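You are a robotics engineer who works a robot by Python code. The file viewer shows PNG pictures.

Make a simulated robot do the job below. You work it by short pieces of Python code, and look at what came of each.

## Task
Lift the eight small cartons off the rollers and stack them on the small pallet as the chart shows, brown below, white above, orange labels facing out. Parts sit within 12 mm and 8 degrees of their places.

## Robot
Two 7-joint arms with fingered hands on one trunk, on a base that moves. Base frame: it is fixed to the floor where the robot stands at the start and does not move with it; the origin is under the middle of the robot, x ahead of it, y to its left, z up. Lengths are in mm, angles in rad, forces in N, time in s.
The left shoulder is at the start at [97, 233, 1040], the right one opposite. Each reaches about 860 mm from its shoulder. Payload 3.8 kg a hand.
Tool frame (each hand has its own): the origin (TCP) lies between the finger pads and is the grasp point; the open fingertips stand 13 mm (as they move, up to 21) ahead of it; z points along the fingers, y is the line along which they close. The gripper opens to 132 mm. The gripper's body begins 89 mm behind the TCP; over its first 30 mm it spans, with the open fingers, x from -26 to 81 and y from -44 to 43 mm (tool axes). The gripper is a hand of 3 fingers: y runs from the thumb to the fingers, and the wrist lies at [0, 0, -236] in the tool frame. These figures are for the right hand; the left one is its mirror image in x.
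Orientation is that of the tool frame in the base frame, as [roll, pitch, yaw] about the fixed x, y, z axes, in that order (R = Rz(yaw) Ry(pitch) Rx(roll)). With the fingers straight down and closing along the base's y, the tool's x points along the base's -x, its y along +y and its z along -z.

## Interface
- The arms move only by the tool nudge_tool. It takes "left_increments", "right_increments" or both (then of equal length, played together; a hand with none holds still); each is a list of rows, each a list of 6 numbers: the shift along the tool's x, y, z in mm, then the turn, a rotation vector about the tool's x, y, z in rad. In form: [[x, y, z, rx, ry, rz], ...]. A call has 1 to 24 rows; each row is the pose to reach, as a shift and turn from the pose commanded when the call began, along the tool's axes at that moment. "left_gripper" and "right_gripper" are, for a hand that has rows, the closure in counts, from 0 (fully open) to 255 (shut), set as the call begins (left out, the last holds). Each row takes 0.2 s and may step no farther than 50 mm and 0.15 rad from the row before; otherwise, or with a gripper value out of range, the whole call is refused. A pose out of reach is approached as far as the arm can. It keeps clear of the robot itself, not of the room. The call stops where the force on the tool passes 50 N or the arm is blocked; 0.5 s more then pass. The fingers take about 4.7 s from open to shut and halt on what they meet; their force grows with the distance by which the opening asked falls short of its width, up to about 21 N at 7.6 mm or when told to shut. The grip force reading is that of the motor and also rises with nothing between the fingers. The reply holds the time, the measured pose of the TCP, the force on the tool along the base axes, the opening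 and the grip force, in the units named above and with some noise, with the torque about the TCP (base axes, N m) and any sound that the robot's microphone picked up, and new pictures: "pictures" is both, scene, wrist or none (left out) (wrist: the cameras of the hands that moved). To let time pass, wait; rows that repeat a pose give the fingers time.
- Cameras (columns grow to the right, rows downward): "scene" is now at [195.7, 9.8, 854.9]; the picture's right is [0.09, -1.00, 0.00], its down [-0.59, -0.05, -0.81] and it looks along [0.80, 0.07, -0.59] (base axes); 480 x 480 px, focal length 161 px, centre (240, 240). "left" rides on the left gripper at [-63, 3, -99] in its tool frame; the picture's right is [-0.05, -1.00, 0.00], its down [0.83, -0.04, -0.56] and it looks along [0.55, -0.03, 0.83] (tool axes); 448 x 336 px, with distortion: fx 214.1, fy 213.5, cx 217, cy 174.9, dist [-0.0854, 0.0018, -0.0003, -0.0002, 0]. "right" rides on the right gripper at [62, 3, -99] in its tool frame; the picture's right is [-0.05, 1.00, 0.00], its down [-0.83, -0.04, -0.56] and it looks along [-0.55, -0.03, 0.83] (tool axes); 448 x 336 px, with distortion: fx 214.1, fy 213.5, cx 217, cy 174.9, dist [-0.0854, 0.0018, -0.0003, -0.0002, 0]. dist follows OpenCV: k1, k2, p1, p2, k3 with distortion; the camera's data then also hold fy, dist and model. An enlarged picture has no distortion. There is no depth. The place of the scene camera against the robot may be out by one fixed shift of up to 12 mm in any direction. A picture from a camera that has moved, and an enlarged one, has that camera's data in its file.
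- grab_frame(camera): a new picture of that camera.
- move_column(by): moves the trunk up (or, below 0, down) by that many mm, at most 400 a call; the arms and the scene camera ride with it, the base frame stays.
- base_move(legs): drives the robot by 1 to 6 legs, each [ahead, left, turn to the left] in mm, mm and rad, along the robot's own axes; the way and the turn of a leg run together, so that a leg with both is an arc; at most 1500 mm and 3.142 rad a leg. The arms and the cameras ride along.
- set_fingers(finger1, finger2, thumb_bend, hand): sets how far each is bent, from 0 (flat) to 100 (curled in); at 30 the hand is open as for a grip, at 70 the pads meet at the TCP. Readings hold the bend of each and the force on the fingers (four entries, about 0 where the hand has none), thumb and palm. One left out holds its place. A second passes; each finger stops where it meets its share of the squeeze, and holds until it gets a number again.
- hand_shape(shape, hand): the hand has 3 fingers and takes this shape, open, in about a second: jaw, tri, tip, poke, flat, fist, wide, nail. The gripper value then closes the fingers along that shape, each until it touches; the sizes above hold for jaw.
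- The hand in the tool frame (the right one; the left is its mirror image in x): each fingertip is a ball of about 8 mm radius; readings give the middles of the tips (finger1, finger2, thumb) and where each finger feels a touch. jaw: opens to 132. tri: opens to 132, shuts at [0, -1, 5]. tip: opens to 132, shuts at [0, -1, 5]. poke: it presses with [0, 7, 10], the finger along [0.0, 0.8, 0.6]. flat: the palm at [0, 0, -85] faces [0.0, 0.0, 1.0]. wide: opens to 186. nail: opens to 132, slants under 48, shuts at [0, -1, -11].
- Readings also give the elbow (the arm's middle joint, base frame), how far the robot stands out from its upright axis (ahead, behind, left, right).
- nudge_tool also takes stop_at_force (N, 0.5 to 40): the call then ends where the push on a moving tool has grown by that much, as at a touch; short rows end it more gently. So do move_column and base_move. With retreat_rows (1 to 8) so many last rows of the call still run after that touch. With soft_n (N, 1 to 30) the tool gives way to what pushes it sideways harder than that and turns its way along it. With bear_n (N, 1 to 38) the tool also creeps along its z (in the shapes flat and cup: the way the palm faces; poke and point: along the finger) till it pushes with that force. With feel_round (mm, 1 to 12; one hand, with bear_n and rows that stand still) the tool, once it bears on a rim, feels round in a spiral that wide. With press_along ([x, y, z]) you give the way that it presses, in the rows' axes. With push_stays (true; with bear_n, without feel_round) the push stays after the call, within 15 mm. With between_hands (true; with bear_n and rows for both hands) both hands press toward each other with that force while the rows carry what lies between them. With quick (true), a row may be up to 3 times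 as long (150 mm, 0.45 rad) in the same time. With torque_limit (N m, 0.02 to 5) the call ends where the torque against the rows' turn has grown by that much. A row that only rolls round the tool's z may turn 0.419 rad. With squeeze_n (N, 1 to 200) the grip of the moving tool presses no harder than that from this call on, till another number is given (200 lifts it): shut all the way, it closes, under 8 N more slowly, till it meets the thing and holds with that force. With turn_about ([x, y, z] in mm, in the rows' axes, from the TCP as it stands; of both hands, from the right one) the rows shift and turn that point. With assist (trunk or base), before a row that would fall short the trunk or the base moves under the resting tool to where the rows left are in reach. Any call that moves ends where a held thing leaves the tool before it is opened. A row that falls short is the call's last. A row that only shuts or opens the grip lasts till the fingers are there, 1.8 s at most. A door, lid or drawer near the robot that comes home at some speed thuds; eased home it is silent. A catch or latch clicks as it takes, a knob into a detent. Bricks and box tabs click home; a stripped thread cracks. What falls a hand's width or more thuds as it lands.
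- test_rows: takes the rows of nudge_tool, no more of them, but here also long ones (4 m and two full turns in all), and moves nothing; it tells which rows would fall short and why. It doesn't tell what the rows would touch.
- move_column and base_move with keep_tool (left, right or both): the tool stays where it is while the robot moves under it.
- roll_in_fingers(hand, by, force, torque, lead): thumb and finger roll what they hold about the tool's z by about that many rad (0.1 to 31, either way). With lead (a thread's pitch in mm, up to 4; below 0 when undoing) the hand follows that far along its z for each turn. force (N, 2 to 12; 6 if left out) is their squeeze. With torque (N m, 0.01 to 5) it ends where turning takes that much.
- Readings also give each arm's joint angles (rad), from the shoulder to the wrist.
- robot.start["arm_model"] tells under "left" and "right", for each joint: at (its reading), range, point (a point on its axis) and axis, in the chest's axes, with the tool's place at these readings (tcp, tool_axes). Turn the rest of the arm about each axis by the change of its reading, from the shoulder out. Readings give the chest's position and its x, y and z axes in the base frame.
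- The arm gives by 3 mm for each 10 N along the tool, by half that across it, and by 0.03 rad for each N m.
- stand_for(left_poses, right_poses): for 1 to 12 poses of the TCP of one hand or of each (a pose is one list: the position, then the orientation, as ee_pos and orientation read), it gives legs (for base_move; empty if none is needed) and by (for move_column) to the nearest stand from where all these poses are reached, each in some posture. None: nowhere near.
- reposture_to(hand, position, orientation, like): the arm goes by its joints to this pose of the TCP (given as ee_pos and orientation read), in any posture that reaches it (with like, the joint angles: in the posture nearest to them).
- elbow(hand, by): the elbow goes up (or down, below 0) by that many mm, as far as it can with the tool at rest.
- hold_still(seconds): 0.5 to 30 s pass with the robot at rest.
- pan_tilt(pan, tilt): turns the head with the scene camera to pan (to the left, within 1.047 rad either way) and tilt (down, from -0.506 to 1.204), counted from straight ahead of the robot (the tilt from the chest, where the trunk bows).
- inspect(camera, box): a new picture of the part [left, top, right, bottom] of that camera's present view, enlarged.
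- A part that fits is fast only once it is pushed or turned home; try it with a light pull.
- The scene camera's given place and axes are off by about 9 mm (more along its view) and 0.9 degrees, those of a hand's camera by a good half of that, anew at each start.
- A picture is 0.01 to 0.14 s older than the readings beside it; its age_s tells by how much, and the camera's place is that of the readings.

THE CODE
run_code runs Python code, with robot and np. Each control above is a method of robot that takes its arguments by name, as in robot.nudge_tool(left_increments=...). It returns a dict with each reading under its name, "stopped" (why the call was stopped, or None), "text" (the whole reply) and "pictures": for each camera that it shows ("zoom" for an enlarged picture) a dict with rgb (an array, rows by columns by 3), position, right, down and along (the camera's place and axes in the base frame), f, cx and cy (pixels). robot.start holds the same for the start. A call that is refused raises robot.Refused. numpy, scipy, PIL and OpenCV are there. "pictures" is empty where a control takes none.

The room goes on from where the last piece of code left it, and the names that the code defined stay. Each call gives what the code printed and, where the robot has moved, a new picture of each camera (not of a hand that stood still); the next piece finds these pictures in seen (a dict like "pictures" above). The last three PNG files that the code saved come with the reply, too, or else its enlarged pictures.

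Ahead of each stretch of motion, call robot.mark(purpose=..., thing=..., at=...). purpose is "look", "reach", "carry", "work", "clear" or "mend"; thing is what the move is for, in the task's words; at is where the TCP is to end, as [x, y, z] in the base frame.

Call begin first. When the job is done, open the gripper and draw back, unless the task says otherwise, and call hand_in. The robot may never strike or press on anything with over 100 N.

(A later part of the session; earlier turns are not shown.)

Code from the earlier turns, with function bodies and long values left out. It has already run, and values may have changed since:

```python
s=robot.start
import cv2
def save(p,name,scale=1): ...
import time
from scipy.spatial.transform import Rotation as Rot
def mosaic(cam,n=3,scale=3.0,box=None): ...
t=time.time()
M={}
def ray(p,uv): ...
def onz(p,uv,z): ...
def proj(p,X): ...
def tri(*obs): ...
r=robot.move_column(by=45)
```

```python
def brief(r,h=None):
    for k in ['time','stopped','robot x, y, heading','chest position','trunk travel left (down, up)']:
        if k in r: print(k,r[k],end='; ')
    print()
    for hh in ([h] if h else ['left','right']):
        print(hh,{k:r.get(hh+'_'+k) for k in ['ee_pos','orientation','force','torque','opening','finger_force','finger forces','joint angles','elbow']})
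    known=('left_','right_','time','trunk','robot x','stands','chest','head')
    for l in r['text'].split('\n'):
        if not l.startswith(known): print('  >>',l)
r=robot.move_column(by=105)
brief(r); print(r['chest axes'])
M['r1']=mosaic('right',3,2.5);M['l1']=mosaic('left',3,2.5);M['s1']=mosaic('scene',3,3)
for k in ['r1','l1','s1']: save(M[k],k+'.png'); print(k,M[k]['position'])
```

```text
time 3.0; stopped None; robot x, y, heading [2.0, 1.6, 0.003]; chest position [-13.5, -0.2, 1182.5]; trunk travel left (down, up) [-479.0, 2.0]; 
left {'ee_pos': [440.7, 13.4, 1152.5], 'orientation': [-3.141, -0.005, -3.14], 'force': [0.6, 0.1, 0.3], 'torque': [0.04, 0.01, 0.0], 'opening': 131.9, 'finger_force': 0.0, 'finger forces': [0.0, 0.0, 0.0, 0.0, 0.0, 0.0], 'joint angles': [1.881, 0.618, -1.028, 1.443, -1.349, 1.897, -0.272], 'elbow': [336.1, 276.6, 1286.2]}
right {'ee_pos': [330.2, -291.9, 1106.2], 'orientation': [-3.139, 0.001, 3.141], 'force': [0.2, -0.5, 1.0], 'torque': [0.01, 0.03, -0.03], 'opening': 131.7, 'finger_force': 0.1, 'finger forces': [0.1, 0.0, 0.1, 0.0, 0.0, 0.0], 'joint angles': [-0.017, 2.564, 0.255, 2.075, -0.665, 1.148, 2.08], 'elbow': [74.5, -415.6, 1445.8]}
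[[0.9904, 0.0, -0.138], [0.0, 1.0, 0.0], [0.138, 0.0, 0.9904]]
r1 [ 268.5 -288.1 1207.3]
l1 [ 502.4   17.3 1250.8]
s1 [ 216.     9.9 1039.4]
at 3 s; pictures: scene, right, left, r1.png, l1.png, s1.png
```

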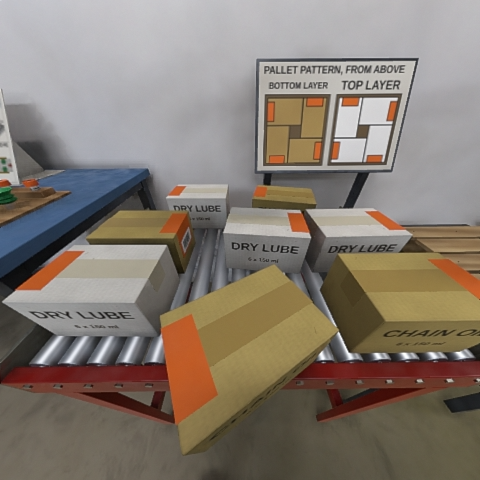

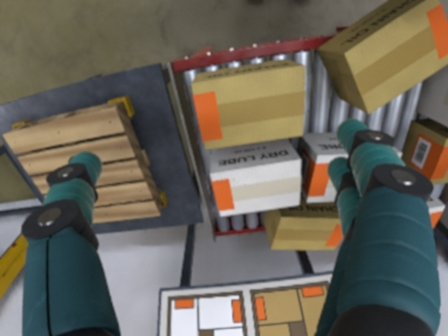

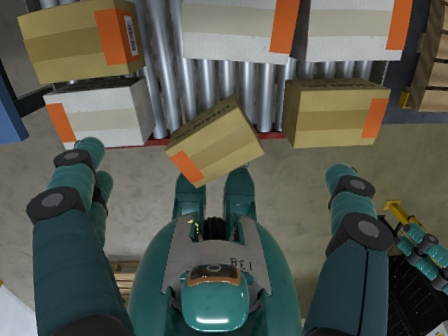

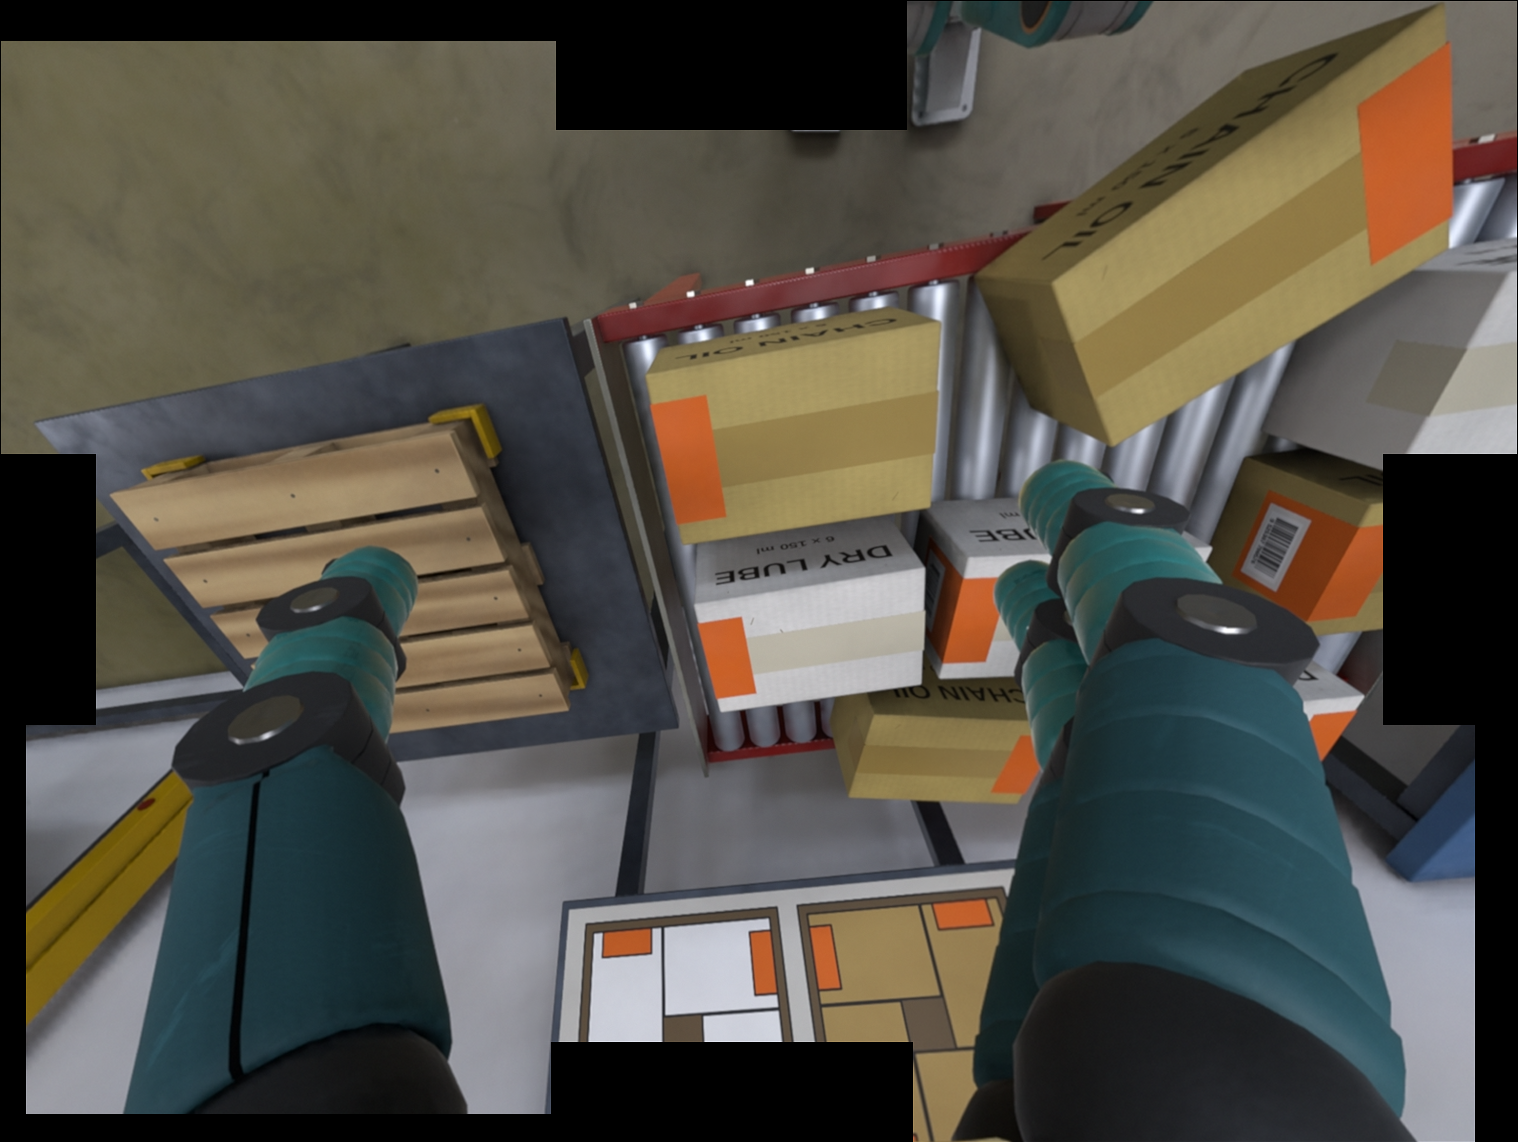

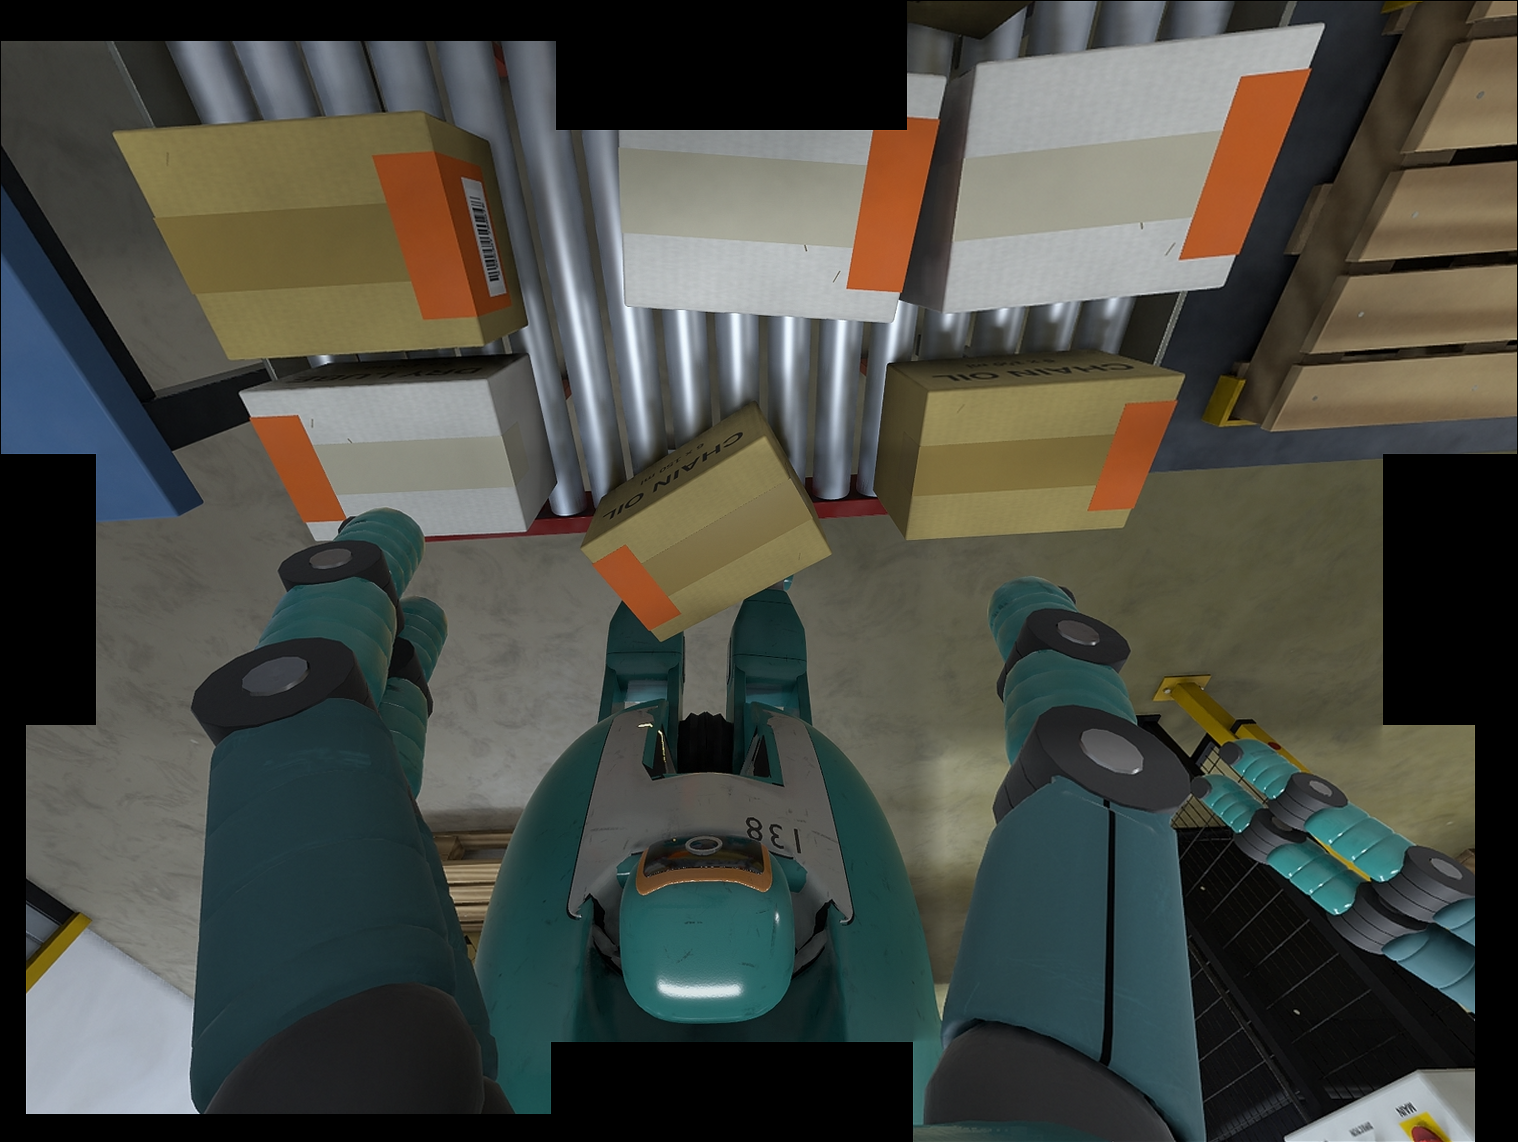

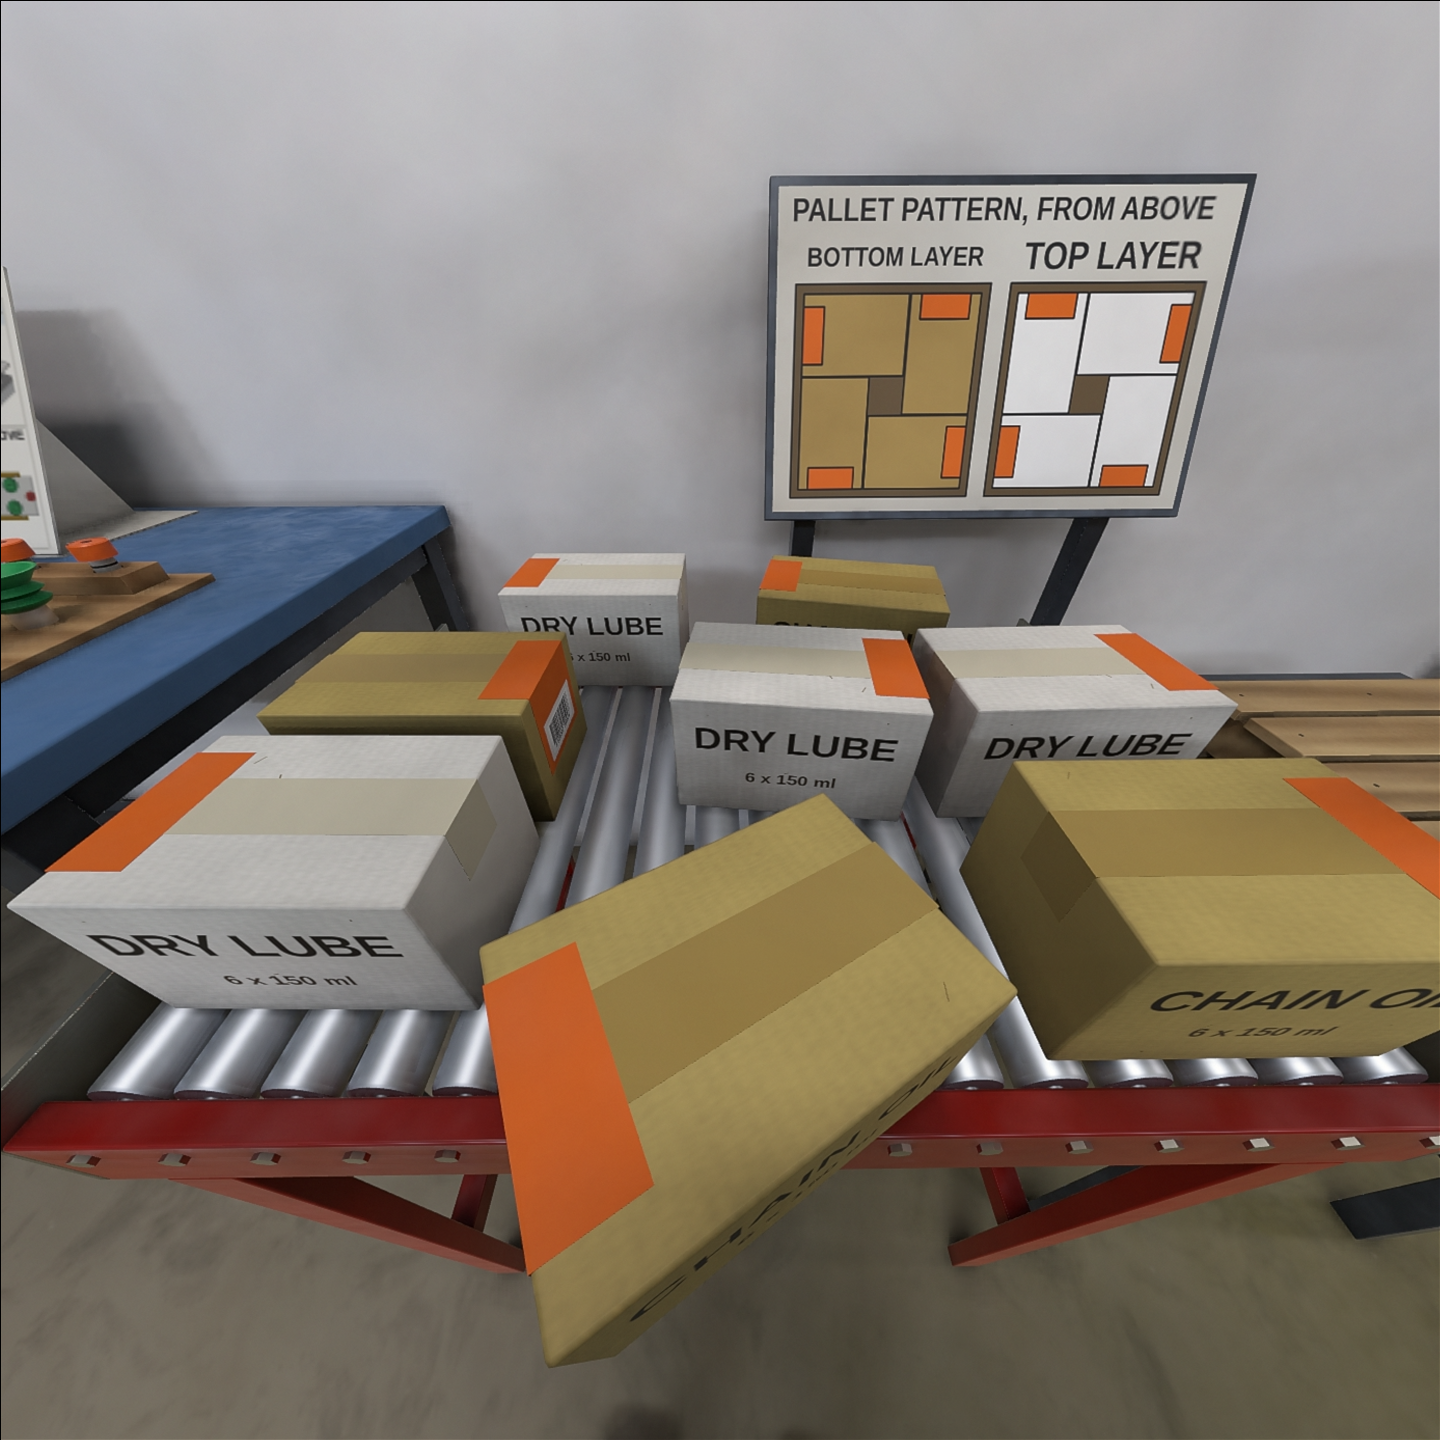

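```python
robot.mark(purpose="look",thing="small pallet",at=[330,-292,1106])
r=robot.pan_tilt(pan=-0.65,tilt=0.6)
brief(r)
M['s2']=mosaic('scene',3,3); save(M['s2'],'s2.png'); print(M['s2']['position'])
```

```text
time 4.5; stopped None; robot x, y, heading [1.9, 1.6, 0.003]; chest position [-15.9, -0.8, 1180.8]; trunk travel left (down, up) [-479.0, 2.0]; 
left {'ee_pos': [438.7, 14.3, 1155.8], 'orientation': [-3.141, 0.0, 3.14], 'force': [0.2, -0.1, -0.6], 'torque': [0.0, -0.02, 0.0], 'opening': 131.9, 'finger_force': 0.1, 'finger forces': [0.0, 0.0, 0.0, 0.1, 0.0, 0.1], 'joint angles': [1.887, 0.62, -1.026, 1.443, -1.349, 1.899, -0.272], 'elbow': [336.5, 273.1, 1288.9]}
right {'ee_pos': [327.9, -293.7, 1108.1], 'orientation': [-3.138, 0.004, -3.14], 'force': [-0.3, 0.8, -0.7], 'torque': [0.01, -0.01, 0.01], 'opening': 131.7, 'finger_force': 0.0, 'finger forces': [0.0, 0.1, 0.0, 0.0, 0.0, 0.1], 'joint angles': [-0.012, 2.562, 0.253, 2.077, -0.667, 1.148, 2.082], 'elbow': [74.4, -412.7, 1445.6]}
[ 194.9  -65.7 1043.4]
at 4 s; pictures: scene, left, s2.png
```

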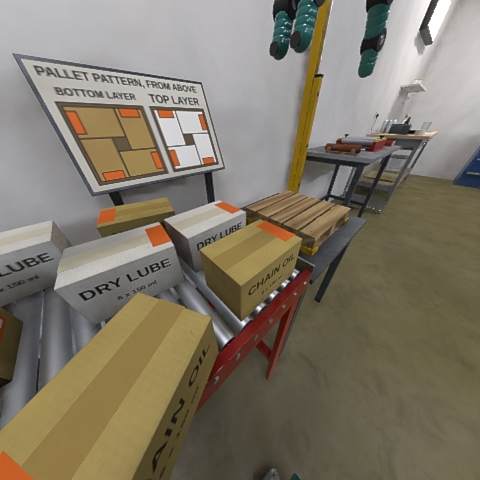

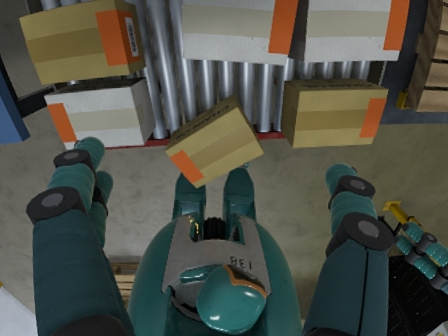

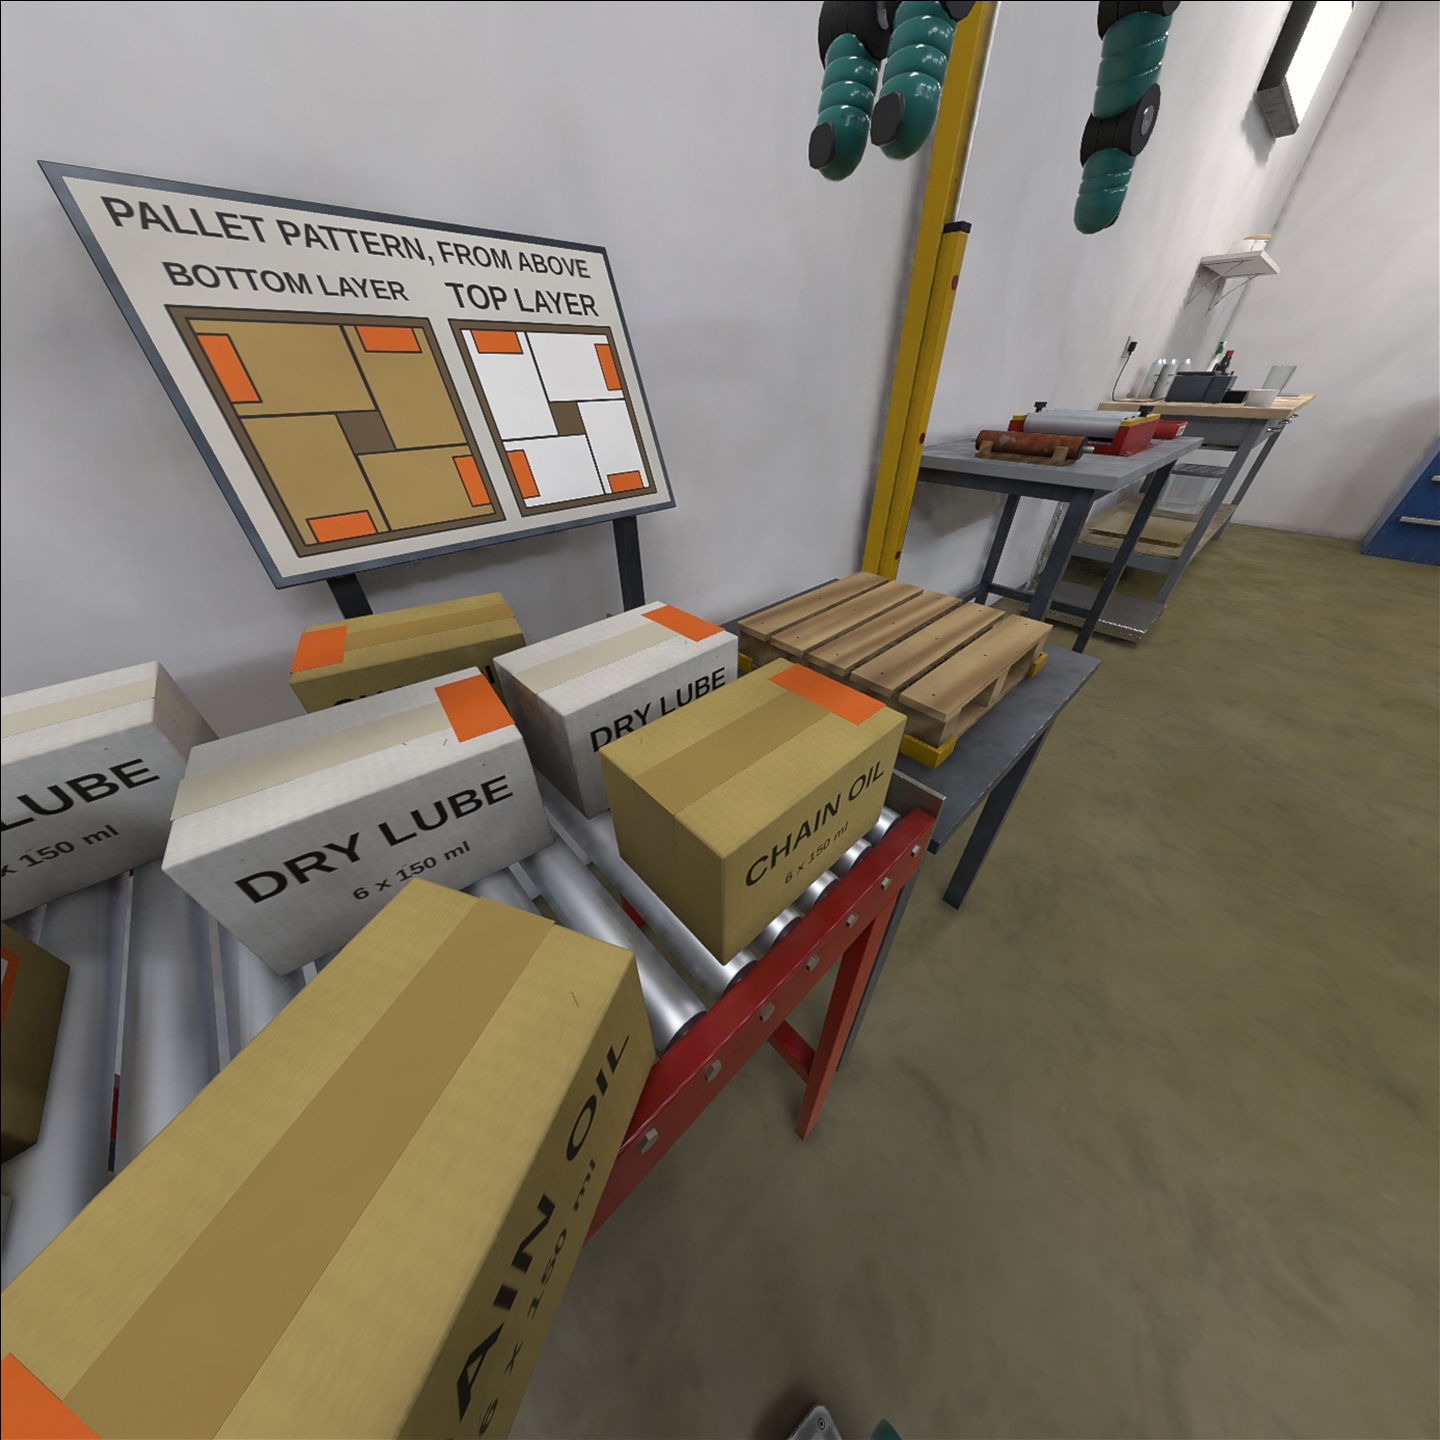

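```python
from scipy.optimize import least_squares
OBS={
's1':{'B1':dict(FL=(480,947),FR=(824,793),NR=(1018,990),NL=(549,1368)),
 'B2':dict(FL=(1014,760),FR=(1317,757),NL=(1156,965),bNL=(1050,1058),bFL=(961,872),bNR=(1378,1054)),
 'W3':dict(FL=(205,736),FR=(501,736),NR=(406,909),NL=(7,906),bNR=(478,1009),bNL=(168,1007)),
 'B3':dict(FL=(355,632),FR=(567,632),NR=(526,716),NL=(257,717),bNR=(555,820)),
 'W2':dict(FL=(697,622),FR=(901,630),NR=(933,714),NL=(670,699),bNL=(679,803),bNR=(898,820)),
 'W1':dict(FL=(915,629),FR=(1121,625),NR=(1238,705),NL=(978,712)),
 'W4':dict(FL=(533,553),FR=(685,553),NR=(682,595),NL=(498,594)),
 'B4':dict(FL=(773,556),FR=(935,566),NR=(950,613),NL=(757,598))},
'l1':{'B1':dict(FL=(581,547),FR=(764,437),NR=(831,553),NL=(660,641),bFR=(755,403)),
 'B2':dict(FL=(925,391),FR=(1185,372),NR=(1124,527),NL=(906,539)),
 'W3':dict(FL=(239,392),FR=(485,377),NR=(526,531)),
 'B3':dict(FL=(113,131),FR=(423,111),NR=(482,346),NL=(229,360)),
 'W2':dict(FR=(946,76),NR=(894,322),NL=(625,305)),
 'W1':dict(FL=(975,62),FR=(1325,23),NR=(1224,287),NL=(945,313)),'P':dict(NL=(1270,430))},
'r1':{'B1':dict(NR=(1053,281),FR=(1112,446),NL=(1445,3),FL=(1449,248),bNR=(975,276),bFR=(1030,405)),
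 'B2':dict(NR=(646,372),NL=(941,321),FL=(930,507),FR=(683,544)),
 'W1':dict(NR=(694,602),NL=(924,567),FL=(921,681),FR=(722,711)),
 'B4':dict(NR=(872,714),FR=(849,797),FL=(1019,803)),'P':dict(NL=(453,430),NR=(110,494),FL=(570,710))},
'r0':{'B1':dict(NR=(1278,308),FR=(1320,548),bFR=(1150,465),bNR=(1092,289)),
 'B2':dict(NR=(608,450),NL=(1085,368),FR=(668,678)),'W1':dict(NR=(687,750),NL=(1016,704),FL=(995,835),FR=(724,866)),'P':dict(NL=(357,494),FL=(536,819))},
'l0':{'B1':dict(FL=(535,657),FR=(788,515),NR=(875,664),NL=(645,767),bFR=(770,453)),
 'B2':dict(FR=(1404,435),NR=(1279,632),NL=(977,647),FL=(1027,460)),'W3':dict(FR=(385,443),NR=(456,638)),'B3':dict(NR=(373,395)),'W2':dict(NL=(581,338),NR=(987,363)),'W1':dict(NL=(1060,349),NR=(1494,309))},
's2':{'B1':dict(FR=(412,878),NR=(634,951)),'B2':dict(FL=(599,749),FR=(781,658),NR=(907,716),NL=(724,859),bNL=(724,965),bFL=(620,855)),
 'W1':dict(FL=(493,659),FR=(659,601),NR=(738,636),NL=(564,715),bNL=(591,818)),
 'W2':dict(FL=(192,746),FR=(476,667),NR=(521,736),NL=(162,868),bNL=(282,976),bNR=(555,843)),
 'B4':dict(FL=(302,629),FR=(500,592),NR=(524,633),NL=(290,684)),'W4':dict(FR=(159,661),NR=(153,722)),
 'P':dict(FL=(738,622),FR=(864,571),NR=(1052,625),NL=(945,714))}}
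names=['B1','B2','B3','B4','W1','W2','W3','W4','P']
def Rz(a): return np.array([[np.cos(a),-np.sin(a),0],[np.sin(a),np.cos(a),0],[0,0,1]])
def corr(p,e):
    A=np.stack([p['right'],p['down'],p['along']],1)
    B=A@Rot.from_rotvec(e[3:]).as_matrix()
    q=dict(p);q.update(position=p['position']+A@e[:3],right=B[:,0],down=B[:,1],along=B[:,2]);return q
def corner(pose,dx,dy,z,H,c):
    b=c[0]=='b';c=c[-2:]
    return np.array([pose[0],pose[1],z-(H if b else 0)])+Rz(pose[2])@np.array([dx/2*(1 if c[0]=='F' else -1),dy/2*(1 if c[1]=='L' else -1),0])
views=list(OBS)
def unpack(x):
    poses={n:x[3*i:3*i+3] for i,n in enumerate(names)};k=27
    W,L,H,zt,px,py,pz=x[k:k+7];k+=7
    E={c:x[k+6*i:k+6*i+6] for i,c in enumerate(['scene','left','right'])};k+=18
    V={v:x[k+6*i:k+6*i+6] for i,v in enumerate(views)}
    return poses,(W,L,H,zt,px,py,pz),E,V
def res(x,verbose=False):
    poses,(W,L,H,zt,px,py,pz),E,V=unpack(x);out=[]
    for v in views:
        p=corr(M[v],E[M[v]['cam']]+V[v])
        for n,d in OBS[v].items():
            for c,uv in d.items():
                X=corner(poses[n],px,py,pz,0,c) if n=='P' else corner(poses[n],W,L,zt,H,c)
                e=proj(p,X)-uv;out+=list(e/1.5)
                if verbose and np.linalg.norm(e)>3: print(v,n,c,e)
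        out+=list(V[v][:3]/1.0)+list(V[v][3:]/0.002)
    for c in E:
        k=1 if c=='scene' else 0.55
        out+=list(E[c][:3]/(7*k))+list(E[c][3:]/(0.01*k))
    return np.array(out)
x0=np.array([290,10,.6,380,-240,.1,490,190,.1,710,-100,0,530,-230,.1,530,-30,0,350,220,.1,700,130,.1,580,-640,.1,118,178,107,847,320,320,730]+[0]*(18+6*len(views)),float)
sol=least_squares(res,x0,loss='soft_l1',x_scale='jac')
poses,dims,E,V=unpack(sol.x);res(sol.x,True)
np.set_printoptions(precision=3,suppress=True)
for n in names: print(n,poses[n])
print(np.array(dims));print(E);print(V);print(np.sqrt(np.mean(sol.fun**2)))
z=robot.inspect(camera='scene',box=[40,50,230,200])['pictures']['zoom'];M['chart']=z
src=np.float32([proj(z,ray(M['s2'],uv)[1]*800+z['position']) for uv in [(164,304),(610,326),(657,493),(298,558)]])
Hm=cv2.getPerspectiveTransform(src,np.float32([[30,30],[1370,30],[1370,670],[30,670]]))
save(cv2.warpPerspective(z['rgb'],Hm,(1400,700),flags=cv2.INTER_CUBIC),'chart.png')
```

```text
s1 B2 FR [-3.4  1.1]
s1 B2 NL [ 2.8 -1.2]
s1 B2 bFL [-1.4 -2.7]
s1 W3 FL [17.1  0.1]
s1 W3 bNL [6.3 0.2]
s1 B3 FL [4.7 0.3]
s1 B3 NR [-5.8 -0.8]
s1 W4 NR [-4.1 -0.1]
l1 B2 FL [ 3.3 -0. ]
r1 B1 bFR [1.8 3. ]
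r0 B1 bFR [0.9 3.3]
r0 P NL [-0.1  7.4]
s2 B1 FR [ 4.1 -1.6]
B1 [295.23   14.527   0.606]
B2 [ 382.211 -234.523    0.111]
B3 [497.575 267.022   0.095]
B4 [700.869 -74.011  -0.103]
W1 [ 550.796 -215.772    0.134]
W2 [533.701 -14.64   -0.008]
W3 [357.703 258.968   0.093]
W4 [700.28  194.205   0.093]
P [ 570.033 -662.053    0.112]
[118.22  178.711 107.177 846.717 327.659 332.8   737.129]
{'scene': array([ -2.616,   2.819, -10.164,  -0.03 ,  -0.009,  -0.001]), 'left': array([-2.554, -7.112, -4.834, -0.003, -0.003,  0.006]), 'right': array([2.924, 3.589, 6.692, 0.007, 0.001, 0.004])}
{'s1': array([-0.598,  0.307, -0.991, -0.001, -0.   ,  0.   ]), 'l1': array([ 0.209, -0.852,  0.527,  0.   ,  0.   , -0.   ]), 'r1': array([-0.296, -0.324, -0.146,  0.002, -0.001, -0.   ]), 'r0': array([ 0.491,  0.555,  0.398, -0.001,  0.001,  0.001]), 'l0': array([-0.371,  0.463, -0.902, -0.001, -0.   ,  0.001]), 's2': array([ 0.522, -0.247,  0.724,  0.   , -0.   , -0.   ])}
1.0779441545465476
at 4 s; pictures: chart.png
```

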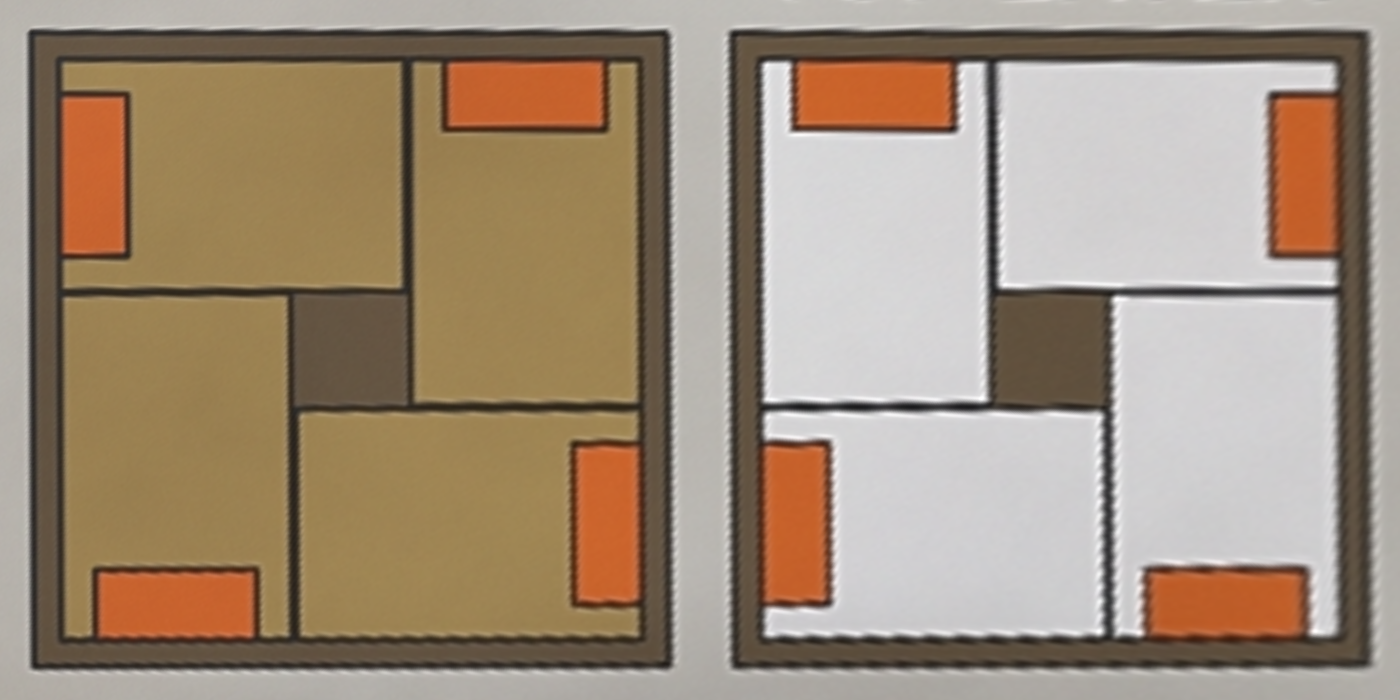

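```python
def Rm(o): return Rot.from_euler('xyz',o).as_matrix()
Rr=Rm(s['right_orientation']);pr=np.array(s['right_ee_pos'])
def intool(p,R,t):
    q=dict(p);q.update(position=R.T@(p['position']-t),right=R.T@p['right'],down=R.T@p['down'],along=R.T@p['along']);return q
for e in [np.zeros(6),E['right']]:
    pt=intool(corr(M['r0'],e),Rr,pr);print(pt['position'])
    for nm,uv,xp in [('f dist',(1129,503),22),('f mid',(1215,612),24),('t dist',(314,598),10),('t mid',(265,718),12)]:
        o,d=ray(pt,uv);print(nm,o+d*(xp-o[0])/d[0])
    print(proj(pt,np.array(s['right_fingertips'])))
z=robot.inspect(camera='scene',box=[260,0,400,110])
z2=robot.inspect(camera='left',box=[370,195,448,300])
z3=robot.inspect(camera='right',box=[310,100,448,230])
```

```text
[  63.698    3.778 -100.502]
f dist [ 22.     76.569 -10.345]
f mid [ 24.     62.762 -46.922]
t dist [ 10.    -78.873 -10.155]
t mid [ 12.    -62.317 -46.093]
[[1053.916  520.564]
 [1021.946  608.493]
 [ 384.548  599.583]]
[ 56.852   6.34  -96.925]
f dist [ 22.     67.998 -20.76 ]
f mid [ 24.     55.484 -52.295]
t dist [ 10.    -66.813 -16.176]
t mid [ 12.    -51.602 -48.653]
[[1058.784  500.151]
 [1025.245  595.287]
 [ 351.725  588.22 ]]
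at 4 s; pictures: 075_zoom.png, 076_zoom.png, 077_zoom.png
```

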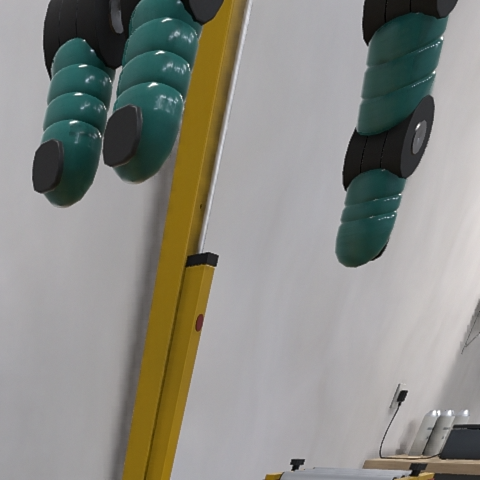

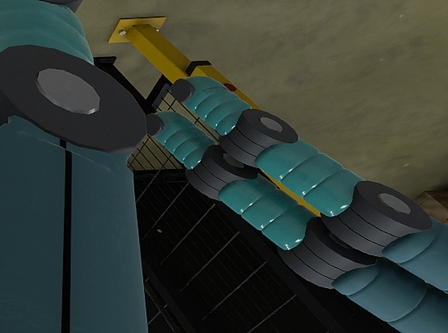

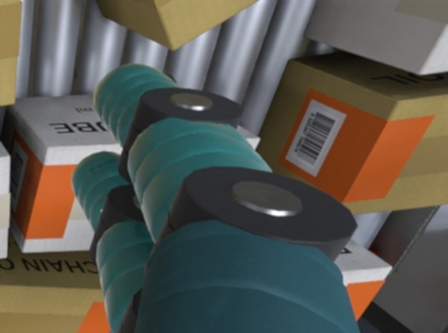

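```python
M['zs']=dict(z['pictures']['zoom'],cam='scene');M['zl']=dict(z2['pictures']['zoom'],cam='left');M['zr']=dict(z3['pictures']['zoom'],cam='right')
print([k for k in z])
Rr2=Rm(r['right_orientation']);pr2=np.array(r['right_ee_pos'])
ps=intool(corr(M['zs'],E['scene']),Rr2,pr2);pl=intool(corr(M['zl'],E['left']),Rr2,pr2)
tips=np.array(r['right_fingertips'])
print(ps['position'],proj(ps,tips),ps['f']);print(pl['position'],proj(pl,tips),pl['f'])
def onx(p,uv,x):
    o,d=ray(p,uv);return o+d*(x-o[0])/d[0]
for nm,uv,x in [('t tip',(361,241),0),('t dist mid',(390,147),0),('t disc',(421,133),9),('t midlink top',(406,20),0),('f2 tip',(71,183),-11.5),('f1 tip',(141,156),11.5),('f2 joint',(86,20),-11.5)]:
    print(nm,onx(ps,uv,x))
for nm,uv,x in [('f2 tip',(198,88),-11.5),('f2 dist',(271,123),-21),('f2 mid',(394,205),-22)]:
    print(nm,onx(pl,uv,x))
```

```text
['stopped', 'text', '3.43 times; it has an f, cx and cy of its own', 'pictures']
[139.246 236.546  59.874] [[160.144 121.324]
 [ 85.393 153.284]
 [377.956 225.671]] 551.5
[-183.035  312.086 -147.067] [[176.4   135.246]
 [208.678 101.325]
 [525.58  132.657]] 535.5
t tip [  0.    -66.859   8.633]
t dist mid [  0.    -66.085 -14.027]
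t disc [  9.    -65.134 -15.064]
t midlink top [  0.    -50.237 -37.157]
f2 tip [-11.5    78.056  11.154]
f1 tip [11.5   79.729 11.404]
f2 joint [-11.5    78.34  -14.342]
f2 tip [-11.5    72.74   12.681]
f2 dist [-21.     71.116 -12.969]
f2 mid [-22.     61.451 -46.384]
at 4 s; pictures: none, as the robot has not moved
```

```python
AM=s['arm_model']
def fk(h,q,full=False):
    m=AM[h];R=np.eye(3);t=np.zeros(3);pts=[];axs=[]
    for i in range(7):
        a=np.array(m['axis'][i]);a/=np.linalg.norm(a);p=np.array(m['point'][i])
        pts.append(R@p+t);axs.append(R@a)
        Ri=Rot.from_rotvec(a*(q[i]-m['at'][i])).as_matrix()
        t=t+R@(p-Ri@p);R=R@Ri
    T=R@np.array(m['tcp'])+t;RT=R@np.array(m['tool_axes']).T
    return (T,RT,np.array(pts),np.array(axs)) if full else (T,RT)
def chest(r): return np.array(r['chest position']),np.array(r['chest axes']).T
for h in ['left','right']:
    c,C=chest(r);T,RT=fk(h,r[h+'_joint angles']);print(c+C@T,r[h+'_ee_pos'],Rot.from_matrix(C@RT).as_euler('xyz'))
def Rdown(phi): return Rz(phi)@np.diag([-1.,1,-1])
def ikstep(h,q,p,R,c,C,it=30,k0=0.03):
    lo,hi=np.array(AM[h]['range']).T;q=np.array(q,float)
    pt=C.T@(p-c);Rt=C.T@R
    for _ in range(it):
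        T,RT,pts,axs=fk(h,q,True)
        e=np.r_[(pt-T)/300,Rot.from_matrix(Rt@RT.T).as_rotvec()]
        J=np.vstack([np.cross(axs,T-pts).T/300,axs.T])
        u=(q-(lo+hi)/2)/((hi-lo)/2)
        Jp=J.T@np.linalg.inv(J@J.T+1e-3*np.eye(6))
        dq=Jp@e-(np.eye(7)-np.linalg.pinv(J)@J)@(k0*u**5)
        dq*=min(1,0.2/np.abs(dq).max())
        q=np.clip(q+dq,lo,hi)
    T,RT,pts,axs=fk(h,q,True)
    return q,np.linalg.norm(pt-T),np.linalg.norm(Rot.from_matrix(Rt@RT.T).as_rotvec()),c+C@pts[3]
def simpath(h,q,wps,c,C):
    for a,b in zip(wps[:-1],wps[1:]):
        a=np.array(a,float);b=np.array(b,float);n=int(max(np.linalg.norm(b[:3]-a[:3])/40,abs(b[3]-a[3])/.15))+1;w=0
        for i in range(1,n+1):
            x=a+(b-a)*i/n;q,e,er,el=ikstep(h,q,x[:3],Rdown(x[3]),c,C,8);w=max(w,e)
        print(h,b,'q',np.round(q,2),'err %.1f %.3f worst %.1f'%(e,er,w),'elbow',np.round(el))
    return q
c,C=chest(r);pi=np.pi
print('robot-relative poses')
simpath('right',r['right_joint angles'],[[328,-294,1108,0],[382,-234,890,.11+pi/2],[382,-234,832,.11+pi/2],[382,-234,970,.11+pi/2],[554,-90,880,pi],[554,-90,830,pi]],c,C)
for ph in [.606-pi/2,.606+pi/2]:
    simpath('left',r['left_joint angles'],[[439,14,1155,0],[295,15,890,ph],[295,15,832,ph],[330,15,970,ph],[430,200,970,ph-.5],[584,60,880,ph-.606],[584,60,830,ph-.606]],c,C)
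for k in M:
    if k in V: M[k+'c']=corr(M[k],E[M[k]['cam']]+V[k])
print('knee',tri(('l1c',(785,582)),('r1c',(985,15))))
print('table corners',tri(('r1c',(37,421)),('s2c',(1101,659))),tri(('r1c',(565,319)),('s2c',(935,846))))
print('rail',tri(('r1c',(592,319)),('s2c',(936,818))),'endplate',tri(('r1c',(587,321)),('s2c',(944,798))))
for uv in [(952,1266),(520,1272)]: print('leg',onz(M['s1c'],uv,0))
for uv in [(803,1140),(958,909),(838,1072),(825,1408)]: print('leg/foot',onz(M['s2c'],uv,0))
print('blue table',onz(M['l1c'],(180,515),850),onz(M['s1c'],(444,506),850),onz(M['s1c'],(0,793),850),onz(M['l1c'],(0,250),850))
```

```text
[ 438.724   13.358 1155.782] [438.7, 14.3, 1155.8] [-3.14   0.001 -3.14 ]
[ 327.229 -293.468 1108.283] [327.9, -293.7, 1108.1] [-3.139  0.005 -3.141]
robot-relative poses
right [ 382.    -234.     890.       1.681] q [-1.13  2.57  0.97  1.94 -1.32  0.89  0.9 ] err 22.8 0.076 worst 22.8 elbow [ 216. -438. 1308.]
right [ 382.    -234.     832.       1.681] q [-1.15  2.57  0.89  1.9  -1.4   0.74  0.95] err 66.6 0.180 worst 66.6 elbow [ 216. -441. 1301.]
right [ 382.    -234.     970.       1.681] q [-0.95  2.55  1.01  1.97 -1.17  1.06  0.82] err 0.0 0.000 worst 37.0 elbow [ 202. -431. 1341.]
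right [554.    -90.    880.      3.142] q [-1.15  2.57  1.16  1.35 -1.11  1.   -0.7 ] err 271.6 0.549 worst 271.6 elbow [ 217. -436. 1308.]
right [554.    -90.    830.      3.142] q [-1.15  2.57  1.08  1.37 -1.11  0.88 -0.68] err 297.7 0.594 worst 297.7 elbow [ 217. -437. 1306.]
left [295.     15.    890.     -0.965] q [ 1.59  0.62 -1.47  2.12 -1.7   1.39 -0.7 ] err 0.0 0.000 worst 0.0 elbow [ 343.  305. 1183.]
left [295.     15.    832.     -0.965] q [ 1.52  0.58 -1.58  2.06 -1.83  1.32 -0.7 ] err 0.0 0.000 worst 0.0 elbow [ 341.  299. 1151.]
left [330.     15.    970.     -0.965] q [ 1.76  0.7  -1.4   2.04 -1.47  1.42 -0.84] err 0.0 0.000 worst 0.0 elbow [ 338.  311. 1247.]
left [430.    200.    970.     -1.465] q [ 1.64  1.17 -1.43  1.92 -1.44  1.41 -1.95] err 0.0 0.000 worst 0.0 elbow [ 267.  446. 1251.]
left [584.     60.    880.     -1.571] q [ 1.63  0.42 -1.49  0.85 -1.46  1.37 -2.39] err 0.0 0.000 worst 0.0 elbow [ 350.  237. 1173.]
left [584.     60.    830.     -1.571] q [ 1.56  0.35 -1.51  0.75 -1.48  1.3  -2.43] err 0.0 0.000 worst 0.0 elbow [ 346.  224. 1143.]
left [295.     15.    890.      2.177] q [ 1.77  0.63 -1.65  2.12 -1.63  1.2   2.46] err 0.0 0.000 worst 0.0 elbow [ 344.  289. 1235.]
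left [295.     15.    832.      2.177] q [ 1.66  0.56 -1.72  2.06 -1.77  1.16  2.48] err 0.0 0.000 worst 0.0 elbow [ 347.  282. 1192.]
left [330.     15.    970.      2.177] q [ 1.88  0.71 -1.52  2.04 -1.41  1.31  2.29] err 0.0 0.000 worst 0.0 elbow [ 333.  305. 1280.]
left [430.    200.    970.      1.677] q [ 1.73  1.17 -1.55  1.92 -1.4   1.34  1.18] err 0.0 0.000 worst 0.0 elbow [ 266.  442. 1268.]
left [584.     60.    880.      1.571] q [ 1.65  0.42 -1.56  0.85 -1.4   1.34  0.74] err 0.0 0.000 worst 0.0 elbow [ 350.  236. 1179.]
left [584.     60.    830.      1.571] q [ 1.58  0.35 -1.57  0.75 -1.42  1.28  0.7 ] err 0.0 0.000 worst 0.0 elbow [ 347.  223. 1149.]
Traceback (most recent call last):
  File "code11", line 42, in <module>
    for k in M:
             ^
RuntimeError: dictionary changed size during iteration
at 4 s; pictures: none, as the robot has not moved
```

```python
for k in list(M):
    if k in V: M[k+'c']=corr(M[k],E[M[k]['cam']]+V[k])
print('knee',tri(('l1c',(785,582)),('r1c',(985,15))))
print('table corners',tri(('r1c',(37,421)),('s2c',(1101,659))),tri(('r1c',(565,319)),('s2c',(935,846))))
print('rail',tri(('r1c',(592,319)),('s2c',(936,818))),'endplate',tri(('r1c',(587,321)),('s2c',(944,798))))
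for uv in [(952,1266),(520,1272)]: print('leg',onz(M['s1c'],uv,0))
for uv in [(803,1140),(958,909),(838,1072),(825,1408)]: print('leg/foot',onz(M['s2c'],uv,0))
print('blue table',onz(M['l1c'],(180,515),850),onz(M['s1c'],(444,506),850),onz(M['s1c'],(0,793),850),onz(M['l1c'],(0,250),850))
print('chart',tri(('s1c',(765,519)),('s2c',(277,589))),tri(('s1c',(1178,516)),('s2c',(676,506)),('r1c',(563,902))),tri(('s1c',(1256,174)),('s2c',(605,247))))
rng=np.random.default_rng(0)
def families(h,p,phi,c,C,n=40):
    lo,hi=np.array(AM[h]['range']).T;out=[]
    for _ in range(n):
        q,e,er,el=ikstep(h,rng.uniform(lo,hi),np.array(p,float),Rdown(phi),c,C,120,0.15)
        q,e,er,el=ikstep(h,q,np.array(p,float),Rdown(phi),c,C,5,0.0)
        if e<1 and er<.01 and not any(np.abs(q-o[0]).max()<.4 for o in out): out.append((q,el))
    for q,el in sorted(out,key=lambda o:o[0][0]): print(np.round(q,2),np.round(el))
families('right',[382,-234,900],.11+pi/2,c,C)
def rowsto(R0,p0,pts):
    return [list(map(float,np.r_[R0.T@(np.array(p)-p0),Rot.from_matrix(R0.T@R).as_rotvec()])) for p,R in pts]
t=robot.test_rows(right_increments=rowsto(Rr2,pr2,[([382,-234,900],Rdown(.11+pi/2)),([382,-234,832],Rdown(.11+pi/2))]))
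print(t)
```

```text
knee (array([147.952, -89.539, 659.367]), [5.6, 5.6])
table corners (array([ 372.949, -950.139,  668.347]), [0.3, 0.3]) (array([ 315.433, -420.692,  656.378]), [0.6, 0.6])
rail (array([ 310.578, -382.257,  727.397]), [0.3, 0.3]) endplate (array([ 309.721, -380.936,  753.461]), [0.3, 0.3])
leg [ 298.264 -306.704    0.   ]
leg [231.179 307.491   0.   ]
leg/foot [ 300.361 -308.272    0.   ]
leg/foot [ 386.551 -907.093    0.   ]
leg/foot [ 331.562 -428.311    0.   ]
leg/foot [  98.121 -147.415    0.   ]
blue table [310.296 440.568 850.   ] [932.751 505.526 850.   ] [348.612 426.008 850.   ] [487.784 461.044 850.   ]
chart (array([839.061,  20.207, 867.585]), [0.4, 0.4]) (array([ 893.184, -493.437,  869.033]), [1.4, 0.5, 1.5]) (array([1031.349, -486.048, 1182.712]), [0.4, 0.4])
[ 1.35  1.26 -1.32  2.1   1.5  -1.37 -2.11] [ 234. -487. 1198.]
[ 1.43  1.27 -1.41  2.1  -1.62  1.32  1.04] [ 237. -484. 1213.]
{'stopped': None, 'text': 'right hand would fall short: row 1, 2 (row 1: joint 1, 2 at its end (1 is at the shoulder); short by 16.0 mm and 0.122 rad; another posture of the arm reaches the last pose; with assist the robot looks for a place from which the rows are in reach)\nright fingertips at the last pose, as now bent (base frame): [[308.0, -252.0, 828.0], [306.0, -228.0, 828.0], [455.0, -224.0, 829.0]]', 'right hand would fall short': 'row 1, 2 (row 1: joint 1, 2 at its end (1 is at the shoulder); short by 16.0 mm and 0.122 rad; another posture of the arm reaches the last pose; with assist the robot looks for a place from which the rows are in reach)', 'right fingertips at the last pose, as now bent (base frame)': [[308.0, -252.0, 828.0], [306.0, -228.0, 828.0], [455.0, -224.0, 829.0]], 'pictures': {}}
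at 4 s; pictures: scene
```

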